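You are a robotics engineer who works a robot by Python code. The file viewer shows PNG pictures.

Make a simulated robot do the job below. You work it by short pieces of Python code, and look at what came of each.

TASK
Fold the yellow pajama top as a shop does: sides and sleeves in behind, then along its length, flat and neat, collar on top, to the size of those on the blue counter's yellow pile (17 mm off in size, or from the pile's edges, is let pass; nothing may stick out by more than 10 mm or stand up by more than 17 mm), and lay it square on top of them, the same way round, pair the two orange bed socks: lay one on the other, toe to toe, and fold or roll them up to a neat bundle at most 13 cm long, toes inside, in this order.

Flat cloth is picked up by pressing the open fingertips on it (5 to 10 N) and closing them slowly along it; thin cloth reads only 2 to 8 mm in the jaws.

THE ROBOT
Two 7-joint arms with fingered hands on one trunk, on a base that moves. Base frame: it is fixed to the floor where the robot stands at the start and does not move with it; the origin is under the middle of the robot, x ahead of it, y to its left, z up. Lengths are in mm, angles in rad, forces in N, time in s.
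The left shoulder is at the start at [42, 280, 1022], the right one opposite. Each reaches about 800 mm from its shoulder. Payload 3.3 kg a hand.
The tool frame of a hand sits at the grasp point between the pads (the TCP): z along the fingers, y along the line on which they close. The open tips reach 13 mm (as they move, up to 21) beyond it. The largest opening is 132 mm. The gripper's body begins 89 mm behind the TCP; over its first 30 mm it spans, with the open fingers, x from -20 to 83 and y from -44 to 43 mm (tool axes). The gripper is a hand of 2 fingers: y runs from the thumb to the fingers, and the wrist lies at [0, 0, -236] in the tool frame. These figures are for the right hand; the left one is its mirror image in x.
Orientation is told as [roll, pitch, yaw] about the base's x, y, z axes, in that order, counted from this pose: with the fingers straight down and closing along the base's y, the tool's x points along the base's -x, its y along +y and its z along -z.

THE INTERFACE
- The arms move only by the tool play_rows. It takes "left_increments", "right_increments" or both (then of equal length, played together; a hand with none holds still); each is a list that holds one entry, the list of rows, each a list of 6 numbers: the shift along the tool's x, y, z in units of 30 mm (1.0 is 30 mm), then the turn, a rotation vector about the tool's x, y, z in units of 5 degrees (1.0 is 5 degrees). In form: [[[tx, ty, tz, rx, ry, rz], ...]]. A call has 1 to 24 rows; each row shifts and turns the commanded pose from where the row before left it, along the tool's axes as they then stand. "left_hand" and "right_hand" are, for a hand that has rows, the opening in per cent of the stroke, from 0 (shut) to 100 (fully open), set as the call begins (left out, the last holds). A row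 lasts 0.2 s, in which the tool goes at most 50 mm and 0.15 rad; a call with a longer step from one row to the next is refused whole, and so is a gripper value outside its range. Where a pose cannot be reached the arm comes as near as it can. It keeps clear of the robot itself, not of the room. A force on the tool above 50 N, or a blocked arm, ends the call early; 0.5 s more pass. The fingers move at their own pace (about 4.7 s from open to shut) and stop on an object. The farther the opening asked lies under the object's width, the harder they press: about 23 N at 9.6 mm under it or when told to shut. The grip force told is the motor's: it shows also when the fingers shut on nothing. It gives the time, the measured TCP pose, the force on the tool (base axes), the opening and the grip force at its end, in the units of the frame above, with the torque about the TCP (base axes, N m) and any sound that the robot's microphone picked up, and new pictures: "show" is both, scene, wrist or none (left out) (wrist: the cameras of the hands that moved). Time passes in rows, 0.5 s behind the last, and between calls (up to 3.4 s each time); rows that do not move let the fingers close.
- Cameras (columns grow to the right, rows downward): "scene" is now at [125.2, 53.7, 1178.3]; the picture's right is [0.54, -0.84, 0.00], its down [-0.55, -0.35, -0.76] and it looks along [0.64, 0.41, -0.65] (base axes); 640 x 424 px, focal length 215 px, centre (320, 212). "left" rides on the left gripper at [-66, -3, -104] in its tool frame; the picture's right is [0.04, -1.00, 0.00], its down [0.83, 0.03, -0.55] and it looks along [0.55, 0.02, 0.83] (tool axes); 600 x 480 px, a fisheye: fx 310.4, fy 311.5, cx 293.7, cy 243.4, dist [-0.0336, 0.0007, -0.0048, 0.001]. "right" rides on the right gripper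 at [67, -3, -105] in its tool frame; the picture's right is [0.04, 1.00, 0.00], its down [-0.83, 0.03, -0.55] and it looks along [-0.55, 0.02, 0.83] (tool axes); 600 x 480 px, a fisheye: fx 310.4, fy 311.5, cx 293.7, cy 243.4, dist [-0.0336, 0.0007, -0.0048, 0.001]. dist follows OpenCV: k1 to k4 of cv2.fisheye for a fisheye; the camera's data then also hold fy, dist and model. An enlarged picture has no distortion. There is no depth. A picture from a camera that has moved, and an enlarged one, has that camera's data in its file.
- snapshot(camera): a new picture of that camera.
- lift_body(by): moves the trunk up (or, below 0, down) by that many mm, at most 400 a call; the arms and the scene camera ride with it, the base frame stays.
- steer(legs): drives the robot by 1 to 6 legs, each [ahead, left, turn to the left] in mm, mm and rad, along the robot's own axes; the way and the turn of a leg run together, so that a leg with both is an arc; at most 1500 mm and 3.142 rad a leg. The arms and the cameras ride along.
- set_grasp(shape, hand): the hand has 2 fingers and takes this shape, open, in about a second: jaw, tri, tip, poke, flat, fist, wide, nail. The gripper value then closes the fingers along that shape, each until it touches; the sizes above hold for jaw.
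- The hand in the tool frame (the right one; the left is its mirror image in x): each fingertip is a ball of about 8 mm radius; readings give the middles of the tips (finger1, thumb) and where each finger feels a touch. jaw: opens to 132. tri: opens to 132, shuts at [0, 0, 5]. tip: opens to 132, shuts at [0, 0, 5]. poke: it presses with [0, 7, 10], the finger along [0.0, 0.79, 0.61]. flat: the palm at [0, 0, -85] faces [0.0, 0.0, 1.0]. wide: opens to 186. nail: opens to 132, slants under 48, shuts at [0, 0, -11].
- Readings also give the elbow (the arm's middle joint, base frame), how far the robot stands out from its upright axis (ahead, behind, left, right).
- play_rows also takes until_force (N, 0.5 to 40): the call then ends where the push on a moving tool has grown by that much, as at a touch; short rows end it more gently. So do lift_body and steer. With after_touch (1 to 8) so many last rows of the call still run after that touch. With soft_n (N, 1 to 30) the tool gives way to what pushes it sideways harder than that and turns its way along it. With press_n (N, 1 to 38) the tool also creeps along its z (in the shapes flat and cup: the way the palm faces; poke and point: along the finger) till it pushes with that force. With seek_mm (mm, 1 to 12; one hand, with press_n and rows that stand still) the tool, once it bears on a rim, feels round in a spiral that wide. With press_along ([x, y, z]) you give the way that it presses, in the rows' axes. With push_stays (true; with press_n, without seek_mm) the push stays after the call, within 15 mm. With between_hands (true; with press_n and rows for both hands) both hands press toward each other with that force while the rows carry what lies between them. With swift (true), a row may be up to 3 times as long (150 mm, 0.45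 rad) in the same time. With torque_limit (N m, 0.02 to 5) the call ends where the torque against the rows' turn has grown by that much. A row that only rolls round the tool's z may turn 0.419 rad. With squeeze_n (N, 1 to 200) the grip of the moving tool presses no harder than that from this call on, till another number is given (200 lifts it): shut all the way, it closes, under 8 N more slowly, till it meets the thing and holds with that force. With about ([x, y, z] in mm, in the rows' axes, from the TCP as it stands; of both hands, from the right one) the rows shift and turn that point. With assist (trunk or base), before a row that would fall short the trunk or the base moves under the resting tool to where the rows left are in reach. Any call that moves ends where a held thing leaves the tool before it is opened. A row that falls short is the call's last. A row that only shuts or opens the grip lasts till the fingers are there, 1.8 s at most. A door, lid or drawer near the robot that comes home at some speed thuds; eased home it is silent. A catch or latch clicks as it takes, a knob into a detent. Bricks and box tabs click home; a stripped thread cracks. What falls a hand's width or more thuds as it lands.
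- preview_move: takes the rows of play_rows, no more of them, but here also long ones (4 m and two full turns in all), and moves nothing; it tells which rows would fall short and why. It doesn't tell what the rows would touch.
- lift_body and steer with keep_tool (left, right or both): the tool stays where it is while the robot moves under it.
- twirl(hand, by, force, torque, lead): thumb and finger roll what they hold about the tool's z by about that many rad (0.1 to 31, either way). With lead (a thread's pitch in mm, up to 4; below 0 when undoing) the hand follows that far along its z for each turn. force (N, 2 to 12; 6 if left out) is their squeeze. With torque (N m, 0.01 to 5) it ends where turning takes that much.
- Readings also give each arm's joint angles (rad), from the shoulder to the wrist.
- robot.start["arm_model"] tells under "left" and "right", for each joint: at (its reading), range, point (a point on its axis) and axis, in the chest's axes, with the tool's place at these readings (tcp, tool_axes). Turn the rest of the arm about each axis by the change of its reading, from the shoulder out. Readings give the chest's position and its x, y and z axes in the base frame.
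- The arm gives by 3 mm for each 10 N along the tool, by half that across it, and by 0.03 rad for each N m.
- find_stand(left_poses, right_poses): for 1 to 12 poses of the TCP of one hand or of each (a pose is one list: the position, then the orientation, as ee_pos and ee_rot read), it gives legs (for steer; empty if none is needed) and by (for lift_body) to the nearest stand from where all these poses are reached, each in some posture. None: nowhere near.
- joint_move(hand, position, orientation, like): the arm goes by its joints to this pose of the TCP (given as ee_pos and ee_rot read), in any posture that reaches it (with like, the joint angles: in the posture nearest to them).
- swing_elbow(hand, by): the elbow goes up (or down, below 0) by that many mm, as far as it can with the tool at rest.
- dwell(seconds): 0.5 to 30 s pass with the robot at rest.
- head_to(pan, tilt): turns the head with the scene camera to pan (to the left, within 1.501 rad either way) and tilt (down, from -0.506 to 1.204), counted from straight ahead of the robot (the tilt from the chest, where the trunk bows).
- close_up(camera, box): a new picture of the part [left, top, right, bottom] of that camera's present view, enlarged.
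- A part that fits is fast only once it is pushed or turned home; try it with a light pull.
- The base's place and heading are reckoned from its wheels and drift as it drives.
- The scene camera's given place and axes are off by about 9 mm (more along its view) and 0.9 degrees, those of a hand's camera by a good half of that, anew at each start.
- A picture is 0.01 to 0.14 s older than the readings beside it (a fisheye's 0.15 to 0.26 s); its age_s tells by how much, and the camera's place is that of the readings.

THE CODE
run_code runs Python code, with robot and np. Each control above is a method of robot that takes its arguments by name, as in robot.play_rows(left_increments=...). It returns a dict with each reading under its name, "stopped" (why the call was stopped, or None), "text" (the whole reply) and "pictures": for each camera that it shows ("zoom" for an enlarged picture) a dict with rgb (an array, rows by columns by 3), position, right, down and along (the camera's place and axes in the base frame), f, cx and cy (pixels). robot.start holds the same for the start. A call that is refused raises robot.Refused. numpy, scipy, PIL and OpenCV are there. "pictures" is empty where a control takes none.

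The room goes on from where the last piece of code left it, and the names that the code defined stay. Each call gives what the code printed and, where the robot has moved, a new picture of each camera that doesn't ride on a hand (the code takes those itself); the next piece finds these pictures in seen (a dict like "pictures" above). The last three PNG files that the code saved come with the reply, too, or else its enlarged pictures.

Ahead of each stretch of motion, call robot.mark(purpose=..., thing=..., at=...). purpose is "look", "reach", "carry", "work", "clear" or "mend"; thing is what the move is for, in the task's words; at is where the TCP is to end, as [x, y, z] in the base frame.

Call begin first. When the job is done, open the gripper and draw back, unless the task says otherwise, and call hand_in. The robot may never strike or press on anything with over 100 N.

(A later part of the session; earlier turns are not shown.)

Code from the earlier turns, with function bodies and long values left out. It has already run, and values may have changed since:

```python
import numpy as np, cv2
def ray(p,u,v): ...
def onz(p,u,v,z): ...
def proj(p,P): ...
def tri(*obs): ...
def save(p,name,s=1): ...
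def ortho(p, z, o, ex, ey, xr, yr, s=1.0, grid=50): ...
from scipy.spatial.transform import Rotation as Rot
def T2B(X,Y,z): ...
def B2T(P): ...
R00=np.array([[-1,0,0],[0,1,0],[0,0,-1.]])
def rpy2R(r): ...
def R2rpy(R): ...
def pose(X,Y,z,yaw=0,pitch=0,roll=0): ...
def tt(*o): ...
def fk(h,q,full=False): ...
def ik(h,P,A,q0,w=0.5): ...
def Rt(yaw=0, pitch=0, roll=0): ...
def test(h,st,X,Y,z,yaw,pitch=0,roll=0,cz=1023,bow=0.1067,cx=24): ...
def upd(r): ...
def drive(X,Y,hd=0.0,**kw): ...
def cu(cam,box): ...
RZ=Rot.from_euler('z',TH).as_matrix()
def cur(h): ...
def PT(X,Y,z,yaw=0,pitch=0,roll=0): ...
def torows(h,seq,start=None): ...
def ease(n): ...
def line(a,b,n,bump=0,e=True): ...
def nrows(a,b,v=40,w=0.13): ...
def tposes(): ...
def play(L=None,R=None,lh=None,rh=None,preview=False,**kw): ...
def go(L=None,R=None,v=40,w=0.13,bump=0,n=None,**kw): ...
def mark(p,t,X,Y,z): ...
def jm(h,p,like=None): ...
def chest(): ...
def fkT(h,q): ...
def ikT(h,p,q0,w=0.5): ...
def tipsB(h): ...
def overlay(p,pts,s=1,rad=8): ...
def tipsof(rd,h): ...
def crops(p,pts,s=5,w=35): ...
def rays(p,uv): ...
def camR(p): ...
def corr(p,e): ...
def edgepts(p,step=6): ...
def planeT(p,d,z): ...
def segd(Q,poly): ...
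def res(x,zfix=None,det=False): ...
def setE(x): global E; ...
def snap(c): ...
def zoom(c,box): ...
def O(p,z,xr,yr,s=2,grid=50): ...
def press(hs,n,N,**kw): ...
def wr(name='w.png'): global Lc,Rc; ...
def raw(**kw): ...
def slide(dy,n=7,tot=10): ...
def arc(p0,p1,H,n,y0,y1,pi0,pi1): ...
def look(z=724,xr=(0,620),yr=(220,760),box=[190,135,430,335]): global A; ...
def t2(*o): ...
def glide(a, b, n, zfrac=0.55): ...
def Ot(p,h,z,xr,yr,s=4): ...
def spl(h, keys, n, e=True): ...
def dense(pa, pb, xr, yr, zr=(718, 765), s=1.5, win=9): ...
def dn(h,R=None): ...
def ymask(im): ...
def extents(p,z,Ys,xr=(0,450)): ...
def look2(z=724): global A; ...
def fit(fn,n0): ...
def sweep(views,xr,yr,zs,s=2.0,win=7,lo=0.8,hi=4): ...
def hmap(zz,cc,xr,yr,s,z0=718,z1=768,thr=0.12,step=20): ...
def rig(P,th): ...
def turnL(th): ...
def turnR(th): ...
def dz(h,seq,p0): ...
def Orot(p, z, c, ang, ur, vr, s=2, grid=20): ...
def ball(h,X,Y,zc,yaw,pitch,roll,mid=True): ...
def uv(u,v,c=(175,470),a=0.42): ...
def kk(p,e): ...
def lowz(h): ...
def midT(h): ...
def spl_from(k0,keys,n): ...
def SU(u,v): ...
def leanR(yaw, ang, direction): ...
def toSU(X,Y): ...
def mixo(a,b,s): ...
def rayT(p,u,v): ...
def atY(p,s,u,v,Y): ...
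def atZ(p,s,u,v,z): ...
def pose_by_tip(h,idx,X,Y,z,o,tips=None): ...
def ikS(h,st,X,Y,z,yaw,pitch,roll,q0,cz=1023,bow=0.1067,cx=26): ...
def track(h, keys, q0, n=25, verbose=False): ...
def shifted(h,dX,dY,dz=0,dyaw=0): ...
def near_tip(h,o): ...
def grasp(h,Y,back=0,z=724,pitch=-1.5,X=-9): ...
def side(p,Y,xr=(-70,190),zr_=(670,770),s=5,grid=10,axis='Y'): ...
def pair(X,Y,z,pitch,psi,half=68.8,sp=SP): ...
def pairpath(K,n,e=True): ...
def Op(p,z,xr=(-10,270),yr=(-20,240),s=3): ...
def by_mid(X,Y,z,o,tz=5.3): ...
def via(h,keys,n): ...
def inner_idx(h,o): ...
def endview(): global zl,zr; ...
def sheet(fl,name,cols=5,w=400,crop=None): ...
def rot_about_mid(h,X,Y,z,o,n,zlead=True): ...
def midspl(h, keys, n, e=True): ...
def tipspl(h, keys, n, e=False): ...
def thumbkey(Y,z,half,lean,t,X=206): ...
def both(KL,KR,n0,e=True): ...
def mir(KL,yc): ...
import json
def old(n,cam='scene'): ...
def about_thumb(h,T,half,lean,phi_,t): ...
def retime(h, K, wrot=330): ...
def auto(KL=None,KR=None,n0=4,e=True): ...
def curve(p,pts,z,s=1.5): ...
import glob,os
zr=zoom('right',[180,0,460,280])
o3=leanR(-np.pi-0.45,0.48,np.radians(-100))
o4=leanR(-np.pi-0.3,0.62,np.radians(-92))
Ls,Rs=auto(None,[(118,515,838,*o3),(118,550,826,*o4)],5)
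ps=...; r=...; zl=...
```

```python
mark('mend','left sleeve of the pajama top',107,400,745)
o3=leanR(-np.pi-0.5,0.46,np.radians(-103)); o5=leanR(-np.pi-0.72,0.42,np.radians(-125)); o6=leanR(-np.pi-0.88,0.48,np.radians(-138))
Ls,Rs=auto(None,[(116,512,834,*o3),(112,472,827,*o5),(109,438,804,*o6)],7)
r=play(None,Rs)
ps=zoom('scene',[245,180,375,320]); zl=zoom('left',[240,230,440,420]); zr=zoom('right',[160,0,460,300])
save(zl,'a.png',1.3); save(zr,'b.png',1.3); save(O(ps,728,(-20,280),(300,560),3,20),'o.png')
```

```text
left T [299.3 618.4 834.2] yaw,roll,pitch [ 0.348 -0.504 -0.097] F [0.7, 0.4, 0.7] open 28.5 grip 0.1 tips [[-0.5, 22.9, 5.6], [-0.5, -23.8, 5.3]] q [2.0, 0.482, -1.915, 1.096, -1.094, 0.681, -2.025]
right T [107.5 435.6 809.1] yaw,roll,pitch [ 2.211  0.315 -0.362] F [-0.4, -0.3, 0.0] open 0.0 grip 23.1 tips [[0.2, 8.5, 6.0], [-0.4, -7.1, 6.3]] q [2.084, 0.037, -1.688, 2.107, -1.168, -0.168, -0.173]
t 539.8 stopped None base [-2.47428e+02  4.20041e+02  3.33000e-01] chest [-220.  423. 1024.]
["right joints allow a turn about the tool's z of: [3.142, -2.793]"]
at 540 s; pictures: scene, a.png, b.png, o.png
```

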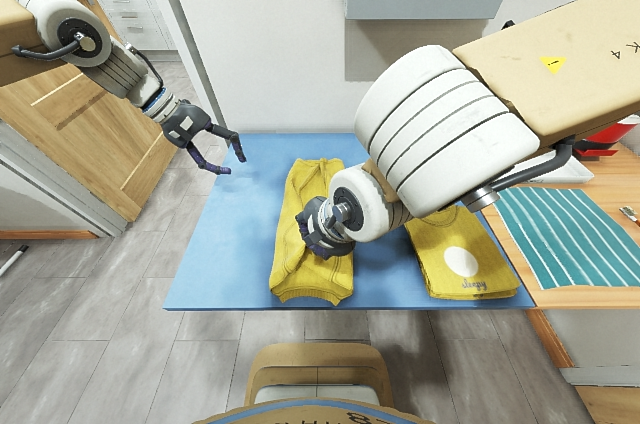

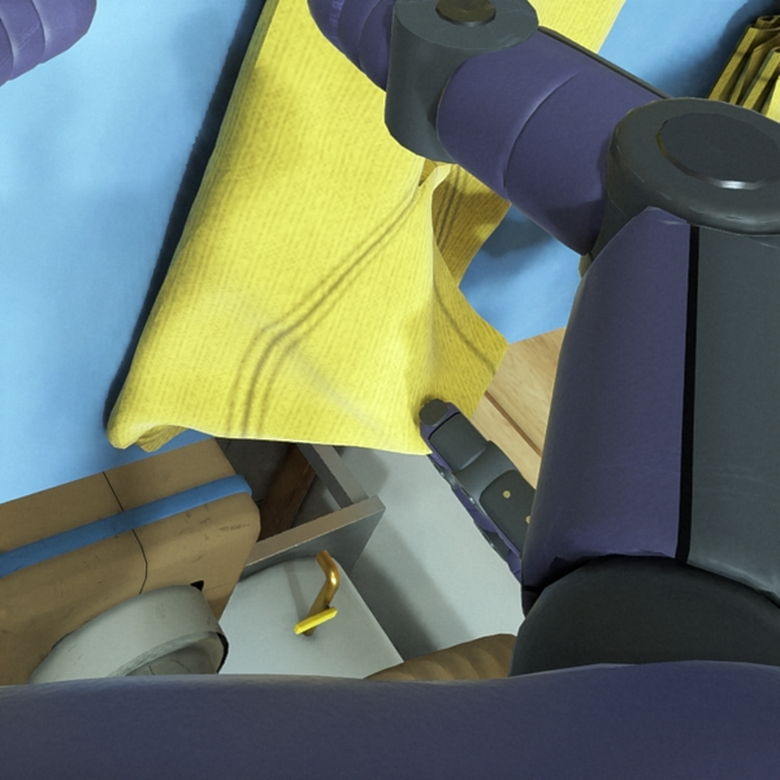

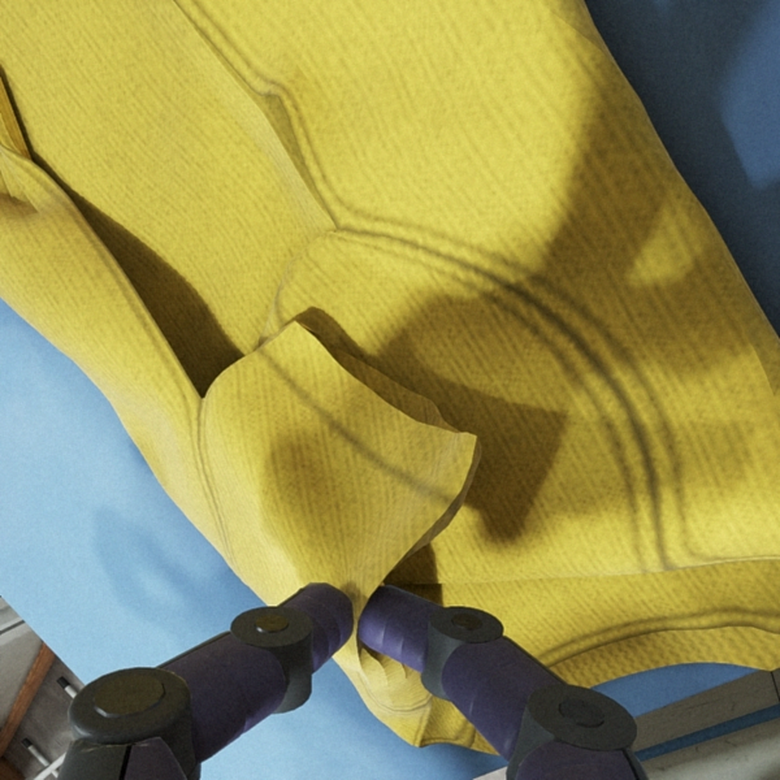

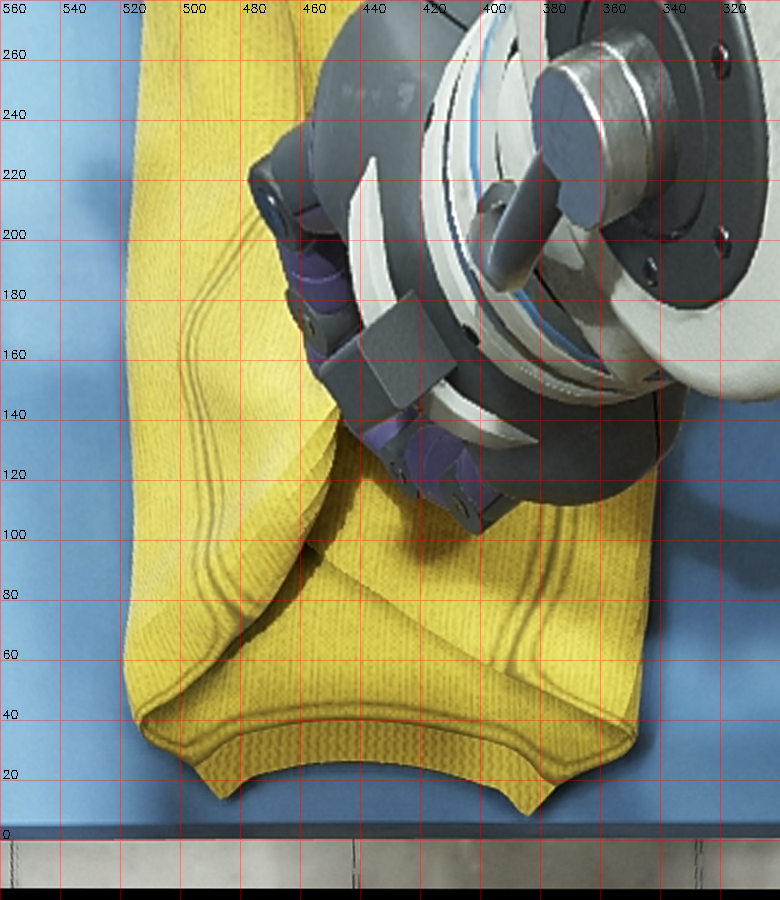

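```python
o7=leanR(-np.pi-0.95,0.55,np.radians(-140))
Ls,Rs=auto(None,[(102,417,780,*o6),(98,405,757,*o7)],5)
r=play(None,Rs)
ps=zoom('scene',[255,145,375,320]); zl=zoom('left',[240,20,500,420]); zr=zoom('right',[100,0,460,360])
save(zl,'a.png',1.3); save(zr,'b.png',1.3); save(O(ps,730,(-20,480),(280,580),2,20),'o.png')
```

```text
left T [299.3 618.3 834.3] yaw,roll,pitch [ 0.348 -0.504 -0.097] F [0.5, 0.3, 0.5] open 28.5 grip 0.0 tips [[-0.5, 22.9, 5.6], [-0.5, -23.8, 5.3]] q [2.0, 0.482, -1.915, 1.096, -1.094, 0.681, -2.025]
right T [ 96.2 403.7 761. ] yaw,roll,pitch [ 2.113  0.344 -0.443] F [-0.6, -0.4, 0.2] open 0.0 grip 23.0 tips [[0.2, 8.5, 6.0], [-0.4, -7.1, 6.3]] q [1.97, 0.068, -1.812, 2.299, -1.178, -0.478, 0.009]
t 541.8 stopped None base [-2.47428e+02  4.20041e+02  3.33000e-01] chest [-220.  423. 1024.]
["right joints allow a turn about the tool's z of: [2.967, -2.967]"]
at 542 s; pictures: scene, a.png, b.png, o.png
```

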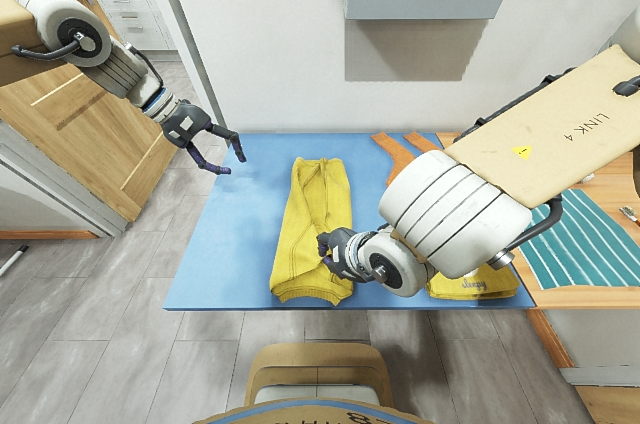

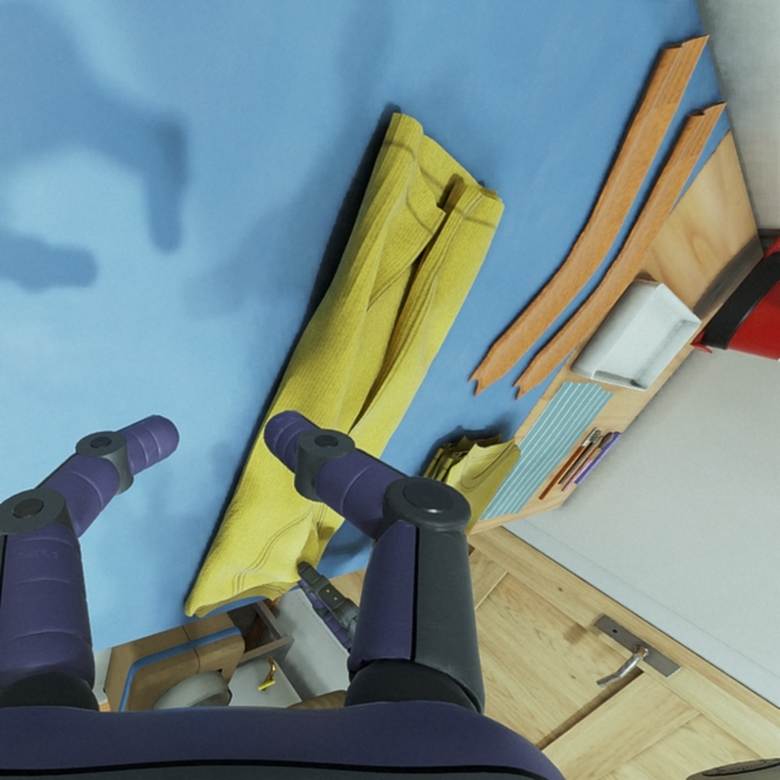

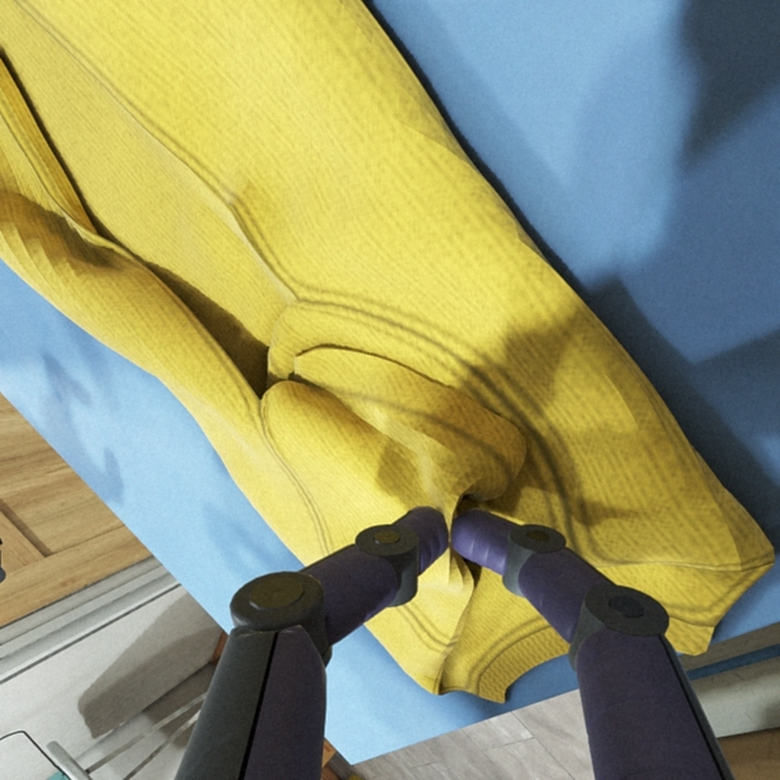

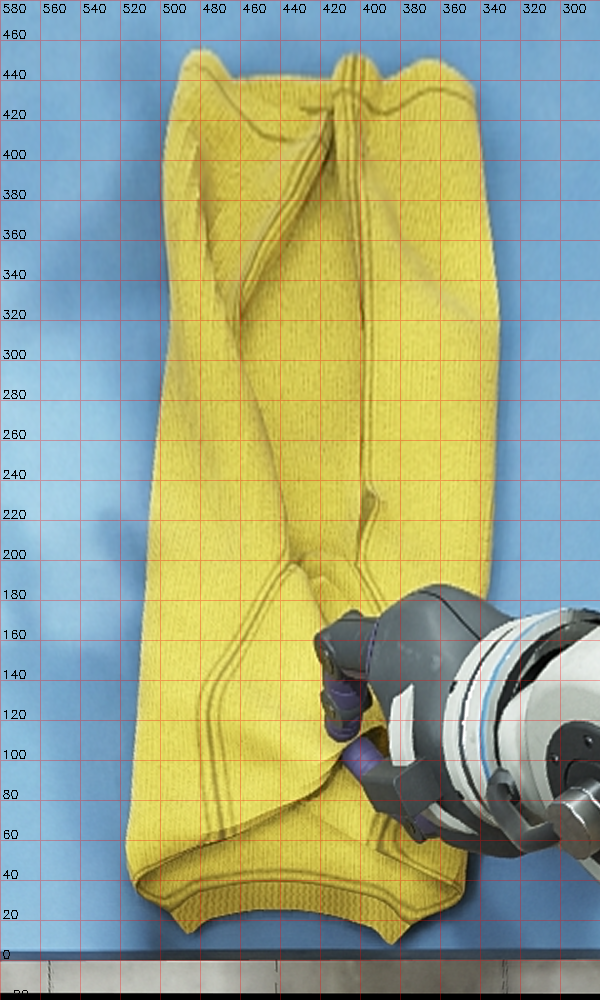

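```python
p1=zoom('scene',[275,150,360,235]); zl=zoom('left',[330,50,450,230]); zr=zoom('right',[190,110,370,270])
save(p1,'a.png',1.6); save(zl,'b.png',1.5); save(zr,'c.png',1.5)
```

```text
at 544 s; pictures: a.png, b.png, c.png
```

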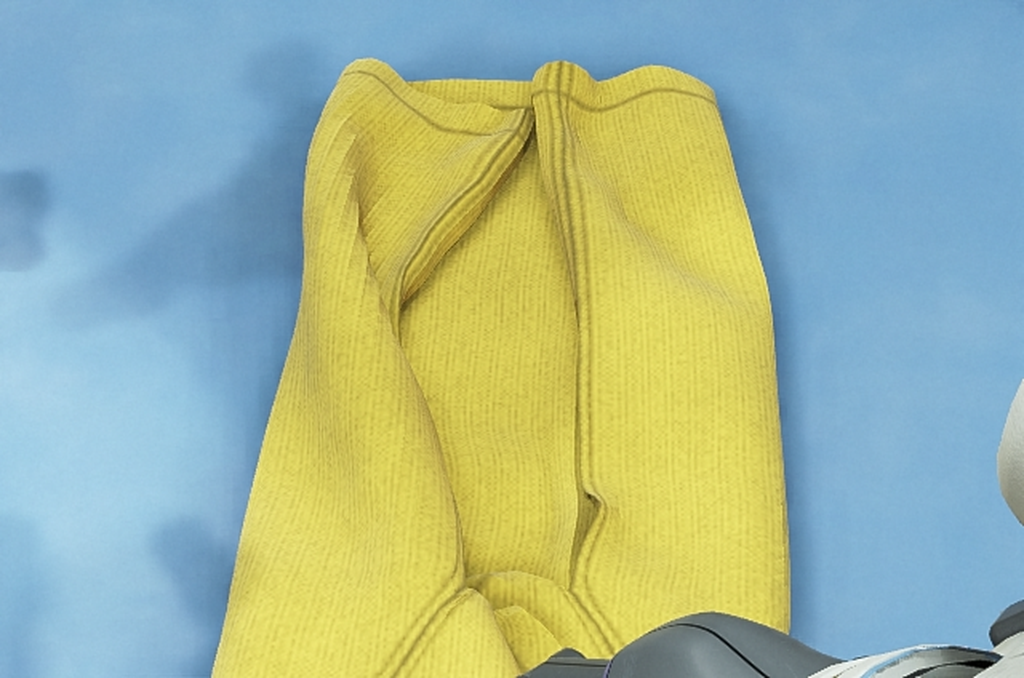

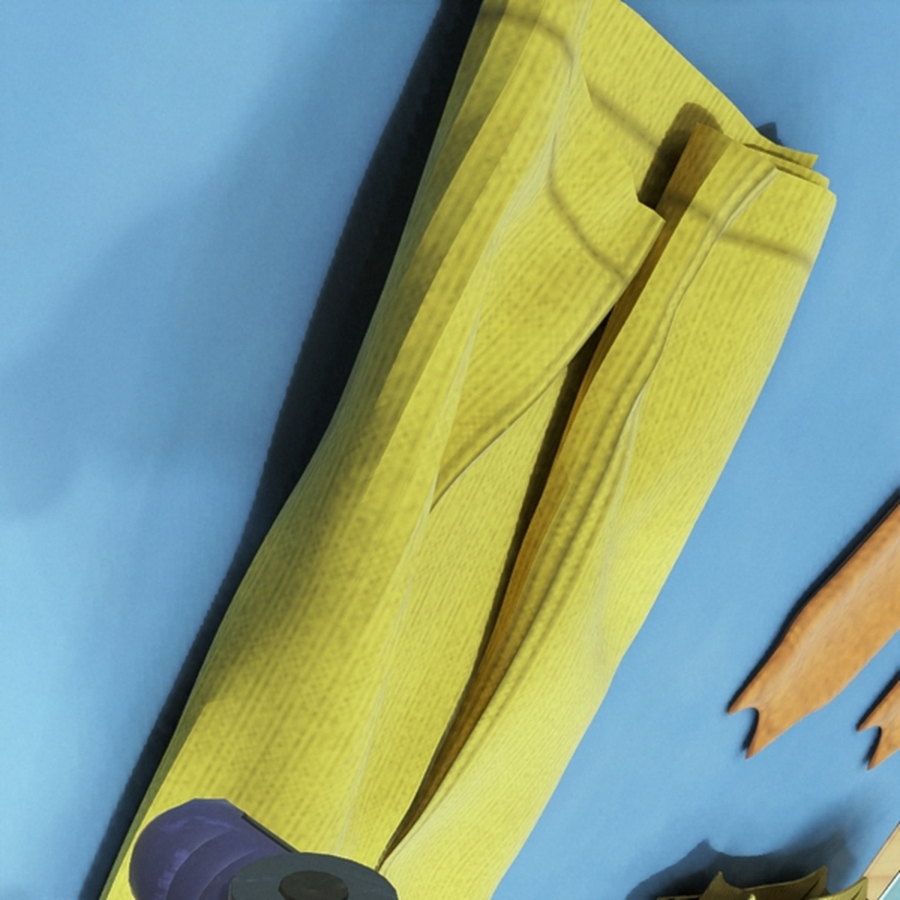

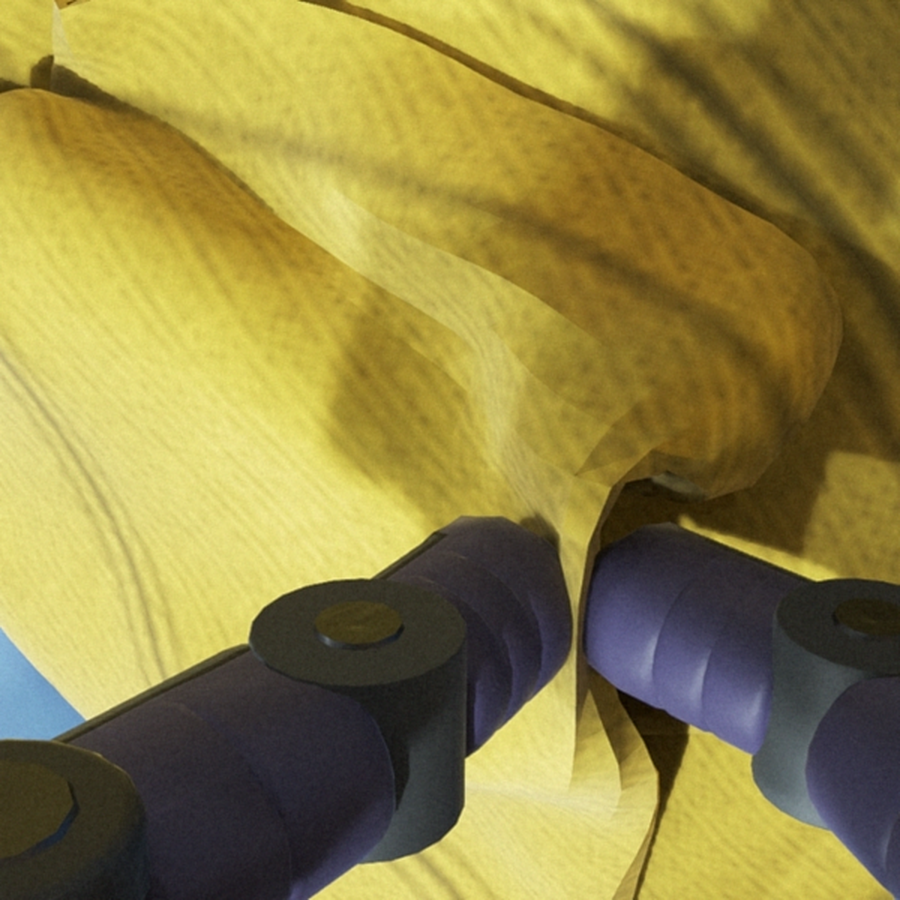

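```python
def rotd(o,ang,direction):
    # further lean of the hand o by ang toward a table direction
    ax=np.array([-np.sin(direction),np.cos(direction),0]);R=Rot.from_rotvec(ax*ang).as_matrix()@Rt(*o)@R00.T
    e=Rot.from_matrix(R).as_euler('zxy');y=e[0]+2*np.pi*np.round((o[0]-e[0])/(2*np.pi));return (float(y),float(e[2]),float(e[1]))
print(o7,rotd(o7,0.0,0))
o8=rotd(leanR(-np.pi-0.9,0.7,np.radians(-135)),0.45,np.radians(125))
Ls,Rs=auto(None,[(106,428,795,*o8)],5)
r=play(None,Rs,preview=True)
P,R=Rs[-1];print(o8,B2T(P-236*R[:,2]),(RZ.T@R).round(2))
P,R=cur('right');print((RZ.T@R).round(2))
```

```text
(-4.168768500916822, -0.43908715373060414, 0.34264220313322813) (-4.168768500916821, -0.43908715373060414, 0.34264220313322835)
right hand would fall short: row 4, 5 (row 4: the arm would meet the robot's body; short by 10.0 mm and 0.105 rad; the last pose is in reach with the trunk moved by 50.0 mm; with assist the robot looks for a place from which the rows are in reach)
right fingertips at the last pose, as now bent (base frame): [[373.0, 460.0, 789.0], [375.0, 472.0, 799.0]]
(-3.9461384394608254, -0.7245978445767235, 0.17478106760222567) [-51.50516087 386.03972892 972.92456252] [[ 0.6  -0.46  0.65]
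 [-0.71 -0.68  0.17]
 [ 0.37 -0.57 -0.74]]
[[ 0.59 -0.7   0.4 ]
 [-0.81 -0.49  0.34]
 [-0.04 -0.52 -0.85]]
at 544 s; pictures: scene
```

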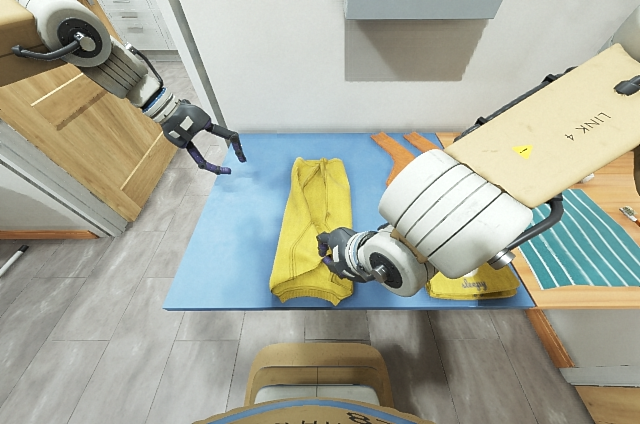

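```python
def lastpics(n):
    fl=sorted(glob.glob('pics/*.png'),key=lambda f:int(os.path.basename(f).split('_')[0]))[-n:]
    for f in fl:
        d=json.load(open(f.replace('.png','.json')));print(f,B2T(np.array(d['position'])).round(),round(d['f']))
lastpics(22)
```

```text
pics/1057_zoom.png [-115.  423. 1163.] 650
pics/1058_left.png [354. 686. 921.] 310
pics/1059_right.png [164. 411. 935.] 310
pics/1060_scene.png [-115.  423. 1163.] 215
pics/1061_zoom.png [354. 686. 921.] 871
pics/1062_zoom.png [164. 411. 935.] 438
pics/1064_scene.png [-115.  423. 1163.] 215
pics/1067_zoom.png [-115.  423. 1163.] 650
pics/1068_zoom.png [354. 686. 921.] 698
pics/1069_scene.png [-115.  423. 1163.] 215
pics/1071_zoom.png [-115.  423. 1162.] 650
pics/1072_zoom.png [354. 686. 921.] 752
pics/1073_zoom.png [117. 354. 903.] 405
pics/1074_scene.png [-115.  423. 1162.] 215
pics/1076_zoom.png [-115.  423. 1162.] 520
pics/1077_zoom.png [354. 686. 921.] 300
pics/1078_zoom.png [ 95. 316. 850.] 313
pics/1079_scene.png [-115.  423. 1162.] 215
pics/1080_zoom.png [-115.  423. 1162.] 1070
pics/1081_zoom.png [354. 686. 921.] 763
pics/1082_zoom.png [ 95. 316. 851.] 927
pics/1084_scene.png [-115.  423. 1162.] 215
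at 544 s; pictures: none, as the robot has not moved
```

```python
a=old('1072_zoom','left');b=old('1073_zoom','right')
print('top corner',t2((a,1.3,507,347),(b,1.3,475,433)))
print('underarm',t2((a,1.3,420,188),(b,1.3,204,398)))
print('lower corner',t2((a,1.3,450,165),(b,1.3,297,321)))
print('seam meets ridge',t2((p1,1.6,400,318),(zl,1.5,430,512)))
print('left hem corner',t2((p1,1.6,532,108),(zl,1.5,664,221)))
print('hem crest',t2((p1,1.6,360,72),(zl,1.5,570,55)))
```

```text
top corner (array([122.7, 393.3, 788.8]), array([0.3, 0.3]))
underarm (array([189.8, 454.7, 765.5]), array([0.6, 0.6]))
lower corner (array([184.2, 422.7, 750.6]), array([0.4, 0.4]))
seam meets ridge (array([335.6, 453.7, 724.1]), array([14.9, 14.9]))
left hem corner (array([416.7, 413.6, 735.6]), array([0.3, 0.3]))
hem crest (array([426.9, 478.8, 746.1]), array([0.8, 0.8]))
at 544 s; pictures: none, as the robot has not moved
```

```python
o8=rotd(leanR(-np.pi-0.85,0.72,np.radians(-128)),0.22,np.radians(125))
Ls,Rs=auto(None,[(102,412,786,*o8)],4)
r=play(None,Rs,preview=True)
if 'every row' in r['text']:
    r=play(None,Rs)
    ps=zoom('scene',[255,145,375,320]); zl=zoom('left',[280,250,440,400]); zr=zoom('right',[120,40,420,340])
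    save(zl,'a.png',1.3); save(zr,'b.png',1.3); save(O(ps,730,(-20,480),(280,580),2,20),'o.png')
```

```text
every row is in reach
right fingertips at the last pose, as now bent (base frame): [[373.0, 445.0, 779.0], [377.0, 456.0, 790.0]]
left T [299.3 618.3 834.2] yaw,roll,pitch [ 0.348 -0.504 -0.097] F [0.4, 0.1, 0.3] open 28.5 grip 0.1 tips [[-0.5, 22.9, 5.6], [-0.5, -23.8, 5.3]] q [1.997, 0.482, -1.916, 1.094, -1.091, 0.679, -2.026]
right T [ 99.5 409.8 790.4] yaw,roll,pitch [ 2.249  0.389 -0.573] F [-0.1, -0.5, 0.1] open 0.0 grip 22.8 tips [[0.2, 8.5, 6.0], [-0.4, -7.1, 6.3]] q [2.063, 0.005, -1.819, 2.389, -1.227, -0.583, 0.014]
t 545.6 stopped None base [-2.47428e+02  4.20041e+02  3.33000e-01] chest [-220.  423. 1025.]
["right joints allow a turn about the tool's z of: [2.967, -2.967]"]
at 546 s; pictures: scene, a.png, b.png, o.png
```

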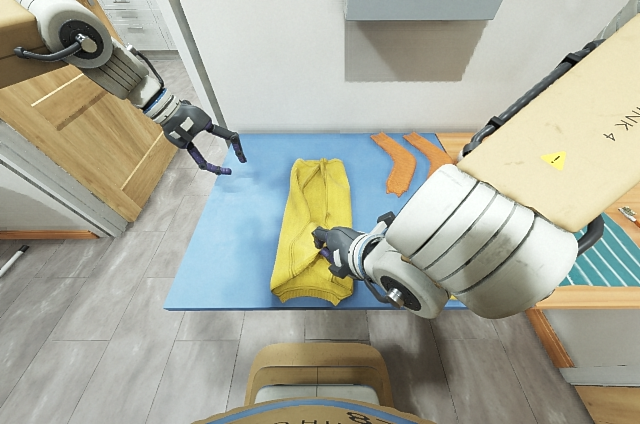

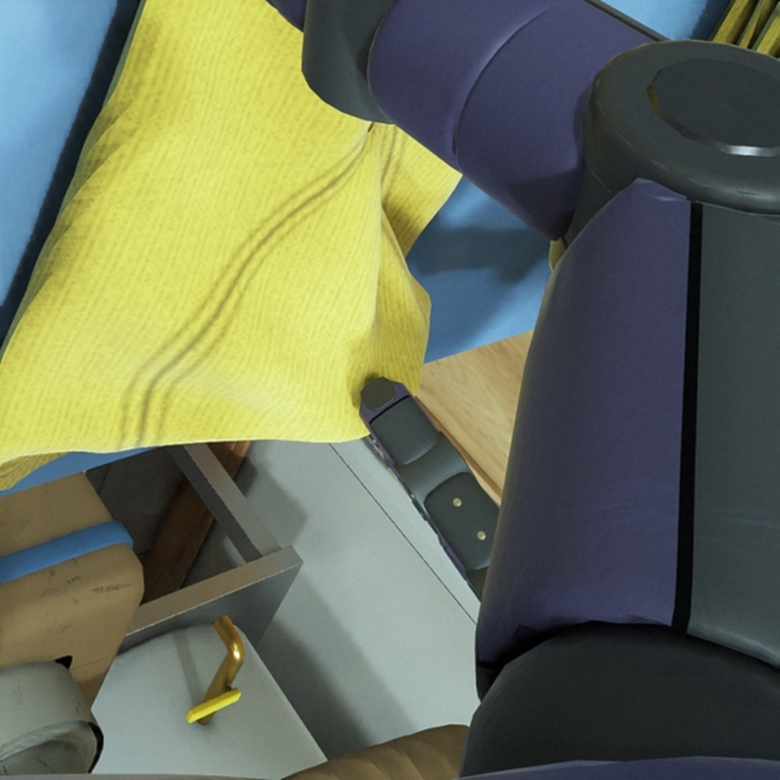

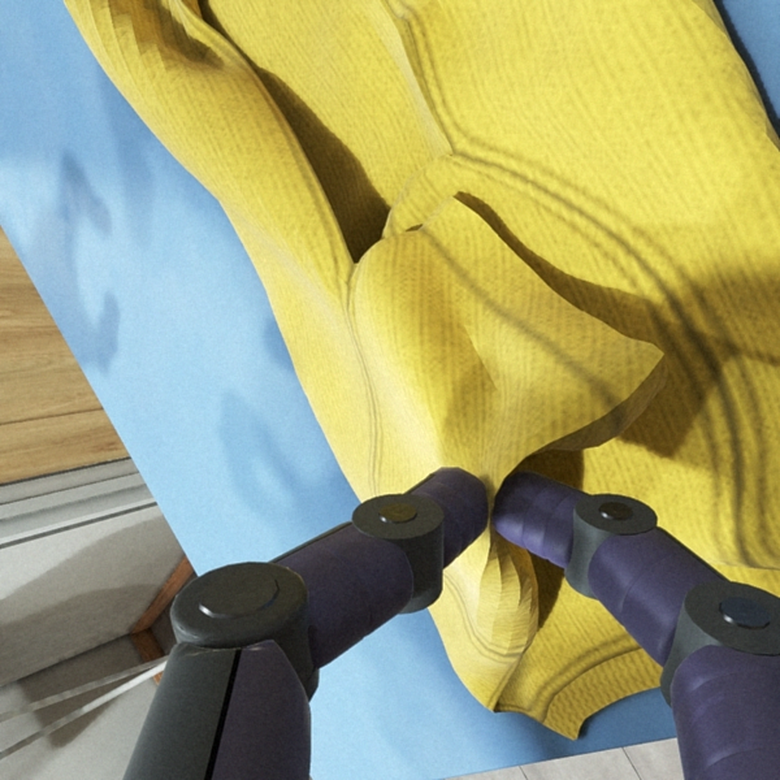

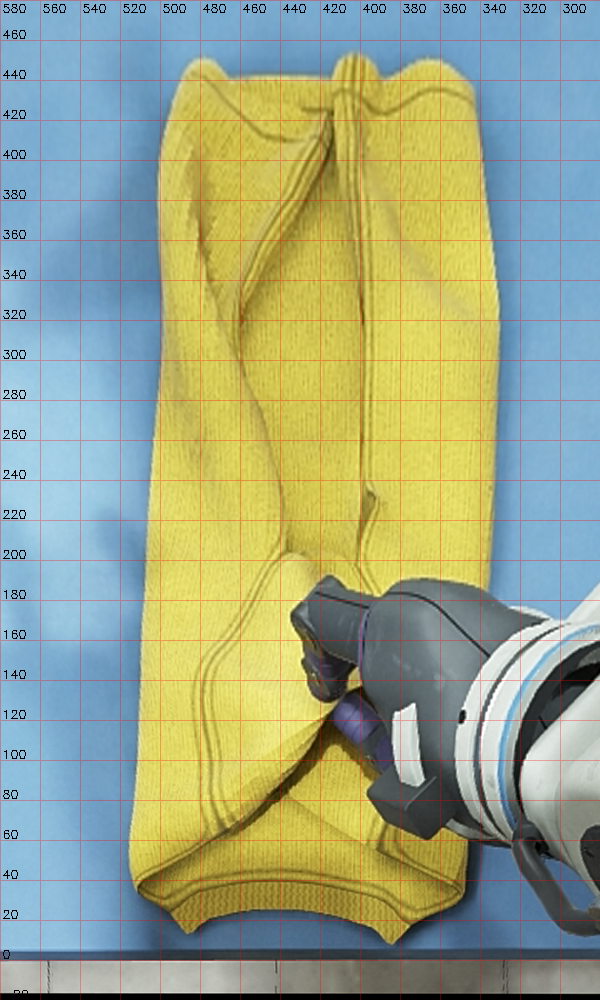

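```python
for z in (740,750,760,770,780):
    q=atZ(zr,1.3,663,352,z);print(q,np.linalg.norm(q-np.array([102,412,786])).round())
print('lower corner',atZ(zr,1.3,455,196,736),atZ(zr,1.3,455,196,742))
print('underarm',t2((zl,1.3,368,135),(zr,1.3,355,265)))
print('right underarm',atZ(zr,1.3,450,156,733))
zs=zoom('scene',[295,215,355,275]);save(zs,'a.png',1.5)
```

```text
[115.1 380.3 740. ] 57.0
[113.6 376.6 750. ] 52.0
[112. 373. 760.] 48.0
[110.5 369.4 770. ] 46.0
[108.9 365.7 780. ] 47.0
lower corner [186.4 409.  736. ] [182.6 405.7 742. ]
underarm (array([186.8, 436.3, 756.1]), array([0.5, 0.5]))
right underarm [196.9 405.7 733. ]
at 546 s; pictures: a.png
```

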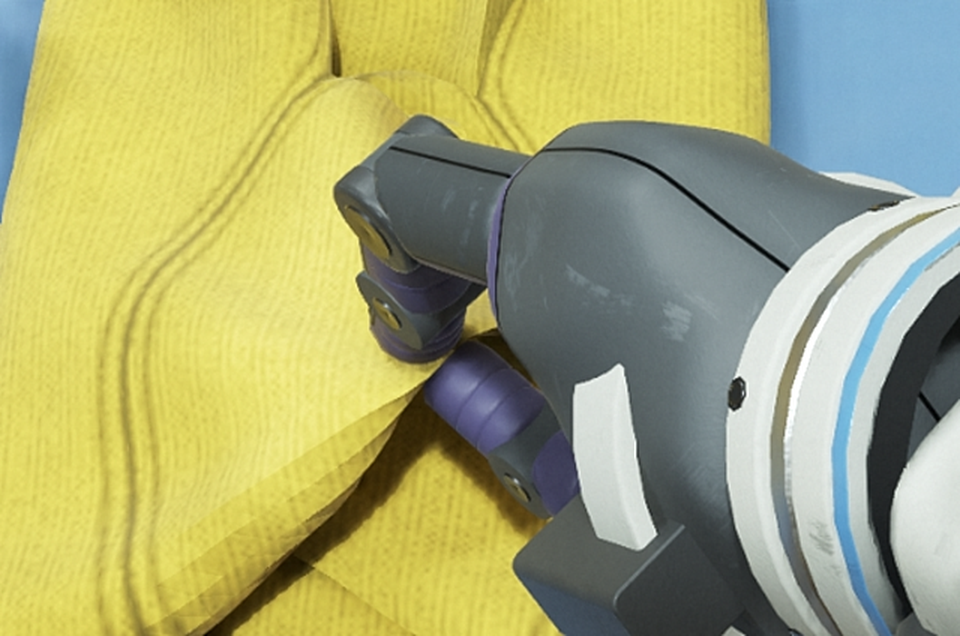

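```python
Ls,Rs=auto(None,[(103,412,765,*o8),(103,408,747,*o8)],5)
r=play(None,Rs)
zl=zoom('left',[280,250,440,400]); zr=zoom('right',[120,40,420,340]); zs=zoom('scene',[270,215,360,310])
save(zl,'a.png',1.3); save(zr,'b.png',1.3); save(zs,'c.png',1.4)
```

```text
left T [299.3 618.3 834.3] yaw,roll,pitch [ 0.348 -0.504 -0.097] F [0.5, 0.2, 0.2] open 28.5 grip 0.0 tips [[-0.5, 22.9, 5.6], [-0.5, -23.8, 5.3]] q [1.997, 0.482, -1.915, 1.096, -1.091, 0.679, -2.025]
right T [100.8 405.7 751.3] yaw,roll,pitch [ 2.255  0.393 -0.574] F [-0.5, -0.7, 0.8] open 0.0 grip 23.1 tips [[0.2, 8.5, 6.0], [-0.4, -7.1, 6.3]] q [1.936, -0.003, -1.915, 2.349, -1.208, -0.73, -0.051]
t 547.0 stopped None base [-2.47428e+02  4.20041e+02  3.33000e-01] chest [-220.  423. 1025.]
["right joints allow a turn about the tool's z of: [2.967, -2.967]"]
at 547 s; pictures: scene, a.png, b.png, c.png
```

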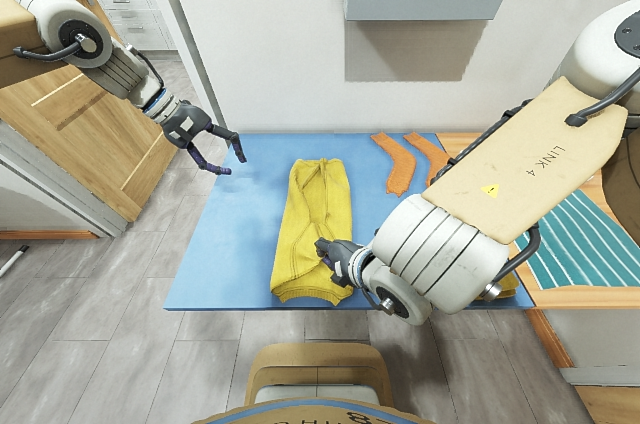

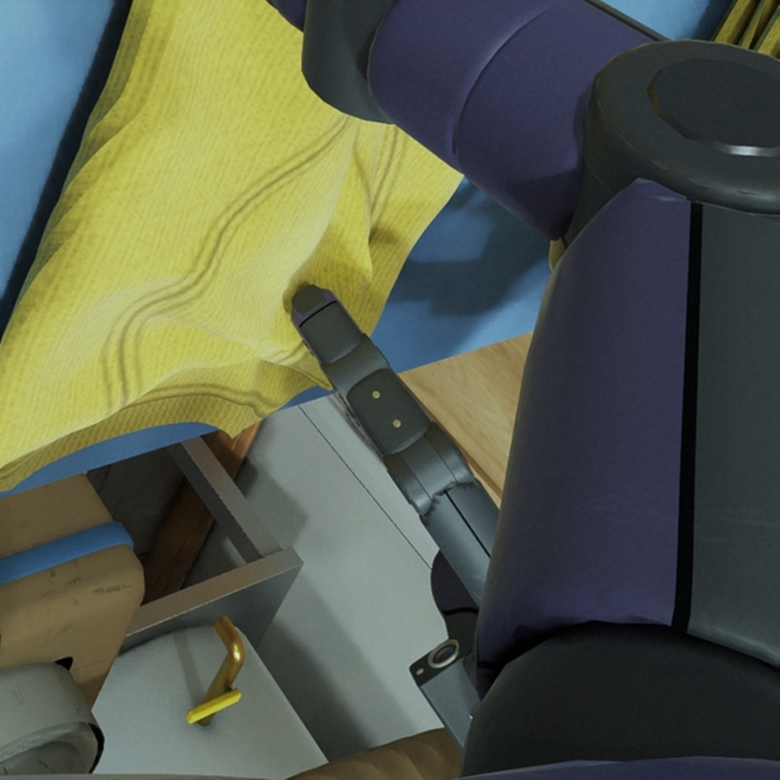

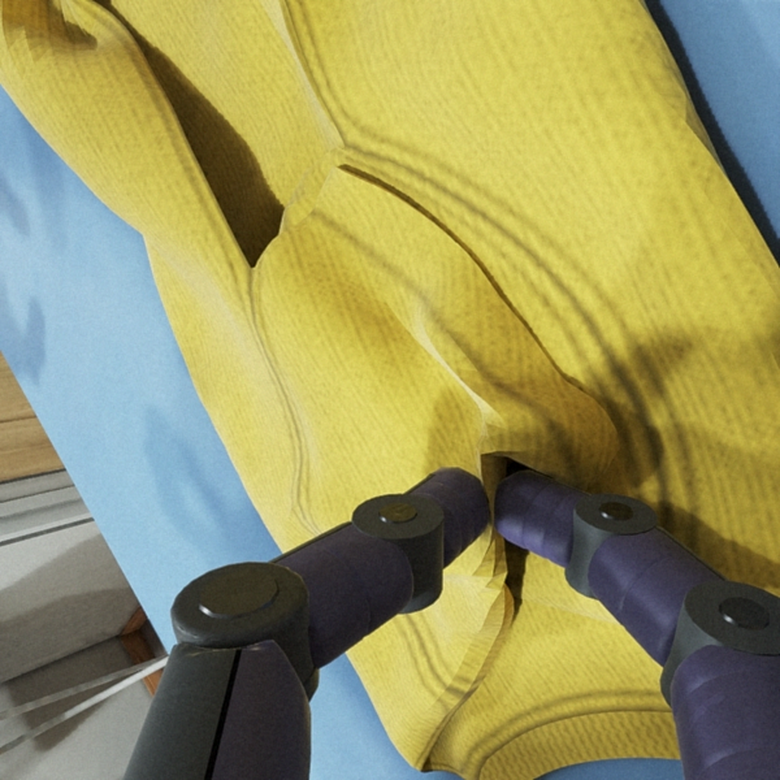

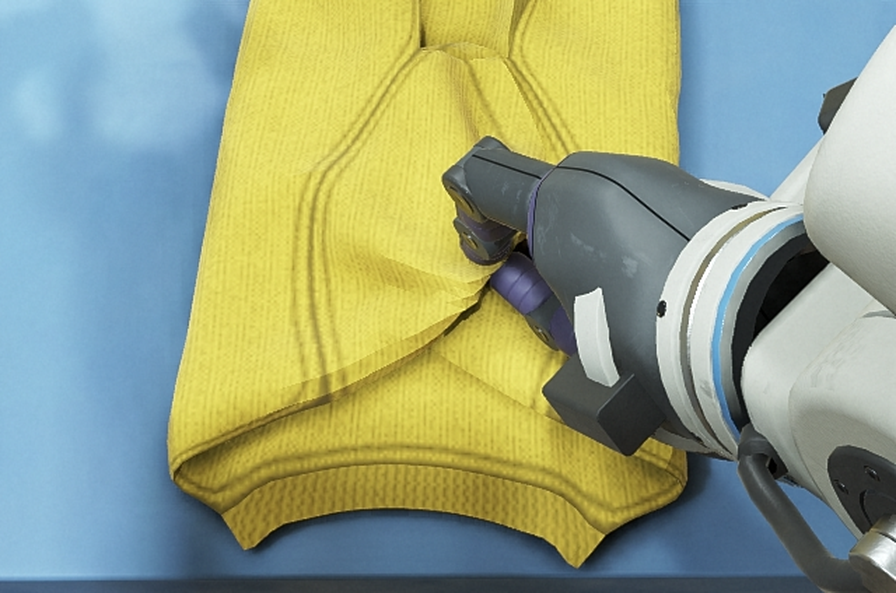

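```python
mark('clear','left sleeve of the pajama top',100,370,795)
P=cur('right')
Rs=midspl('right',[(101,405,746,*o8,1)],3,False)+[by_mid(100,404,746.5,o8)]
r=play(None,Rs,rh=14)
o9=leanR(-np.pi-0.45,0.7,np.radians(-105))
Ls,Rs=auto(None,[(93,396,752,*o8),(92,380,772,*mixo(o8,o9,0.3)),(112,352,792,*o9)],6)
r=play(None,Rs)
zl=zoom('left',[280,250,440,400]); zr=zoom('right',[120,40,420,340]); zs=zoom('scene',[270,200,360,310])
save(zl,'a.png',1.3); save(zr,'b.png',1.3); save(zs,'c.png',1.4)
```

```text
left T [299.3 618.3 834.3] yaw,roll,pitch [ 0.348 -0.504 -0.097] F [0.4, 0.1, 0.4] open 28.5 grip 0.0 tips [[-0.5, 22.9, 5.6], [-0.5, -23.8, 5.3]] q [1.997, 0.482, -1.915, 1.096, -1.091, 0.679, -2.025]
right T [ 96.9 401.7 750.4] yaw,roll,pitch [ 2.257  0.392 -0.574] F [-0.1, -0.6, 0.3] open 16.8 grip 0.1 tips [[0.2, 9.2, 1.5], [0.1, -13.2, 2.3]] q [1.939, -0.01, -1.923, 2.374, -1.222, -0.742, -0.016]
t 548.3 stopped None base [-2.47428e+02  4.20041e+02  3.33000e-01] chest [-220.  423. 1025.]
["right joints allow a turn about the tool's z of: [2.967, -2.967]"]
left T [299.3 617.5 834.5] yaw,roll,pitch [ 0.348 -0.502 -0.096] F [0.3, 0.3, 0.4] open 28.5 grip 0.1 tips [[-0.5, 22.9, 5.6], [-0.5, -23.8, 5.3]] q [1.997, 0.482, -1.915, 1.096, -1.091, 0.679, -2.025]
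right T [110.3 349.3 796. ] yaw,roll,pitch [ 2.614  0.669 -0.219] F [-0.9, -0.4, 0.3] open 18.9 grip 0.0 tips [[0.1, 17.5, 4.7], [0.0, -17.3, 5.1]] q [1.833, 0.752, -1.738, 2.293, -0.768, -0.113, -1.182]
t 550.5 stopped None base [-2.47428e+02  4.20041e+02  3.33000e-01] chest [-220.  422. 1025.]
["right joints allow a turn about the tool's z of: [4.189, -1.745]"]
at 551 s; pictures: scene, a.png, b.png, c.png
```

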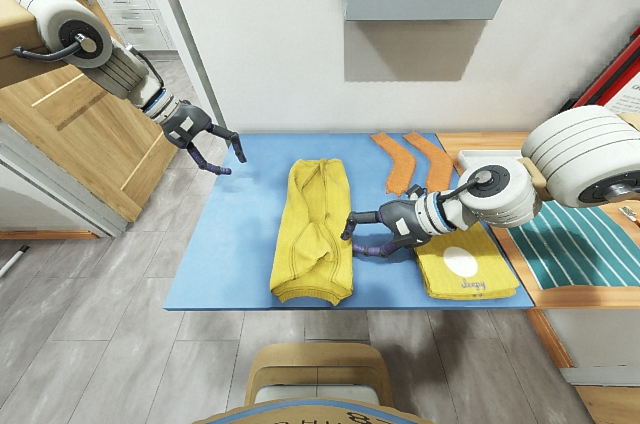

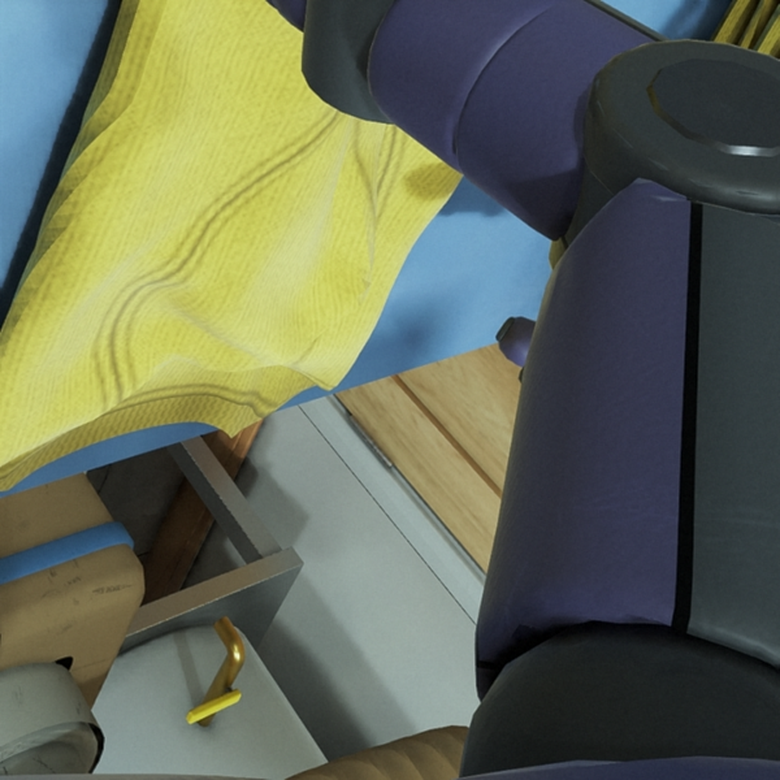

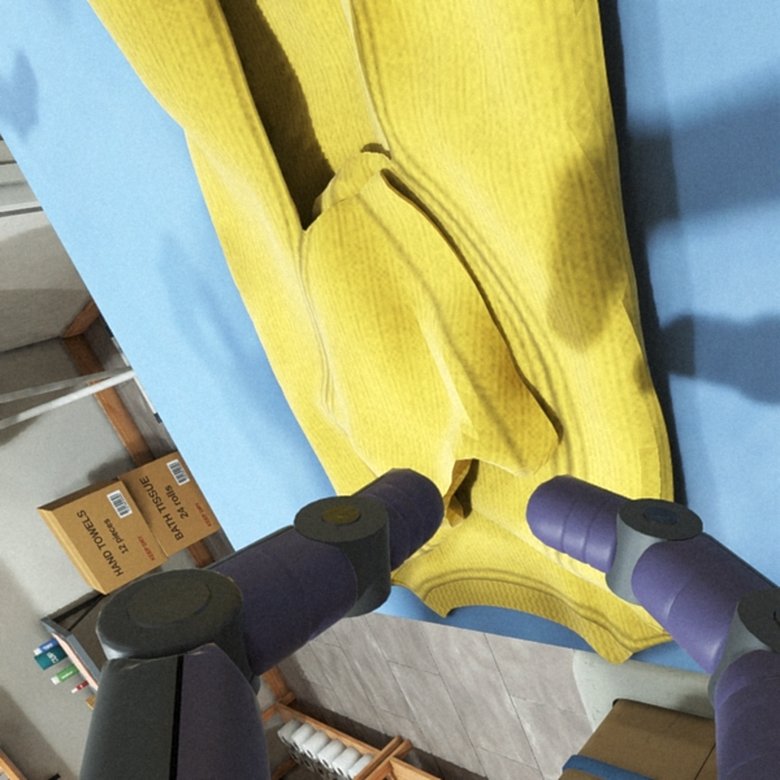

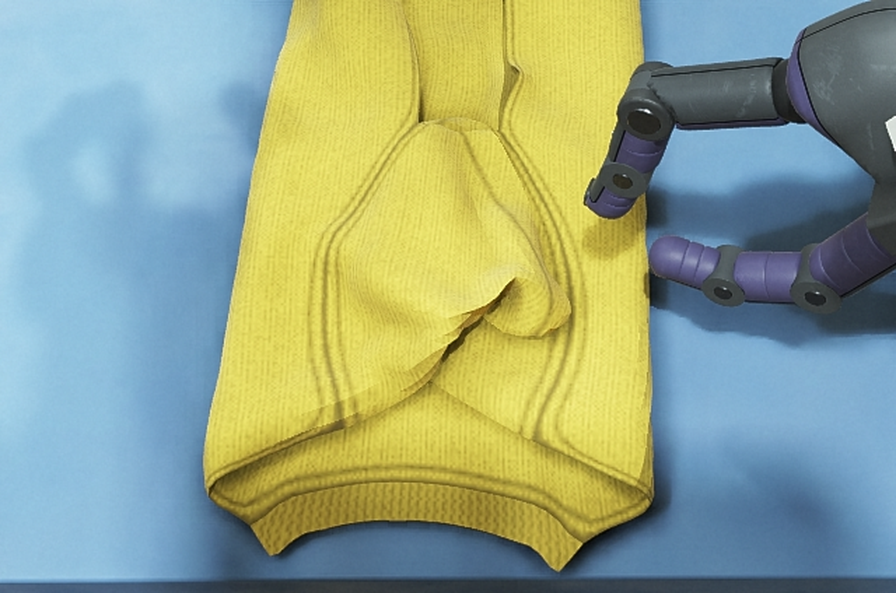

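```python
ps=zoom('scene',[255,145,375,320]);save(O(ps,731,(-20,480),(280,580),2,20),'o.png')
z1=zoom('scene',[300,235,345,280]); z2=zoom('right',[240,150,360,270])
save(z1,'a.png',1.5); save(z2,'b.png',1.5)
print('kink',t2((zs,1.4,516,278),(zr,1.3,470,437)))
print('underarm',t2((zs,1.4,421,123),(zr,1.3,305,230)),'lower corner',t2((zs,1.4,500,135),(zr,1.3,384,170)))
```

```text
kink (array([114.6, 397.2, 747.8]), array([0.9, 0.9]))
underarm (array([189.6, 436.8, 747.9]), array([0.5, 0.5])) lower corner (array([191.5, 402.5, 738.3]), array([2., 2.]))
at 551 s; pictures: o.png, a.png, b.png
```

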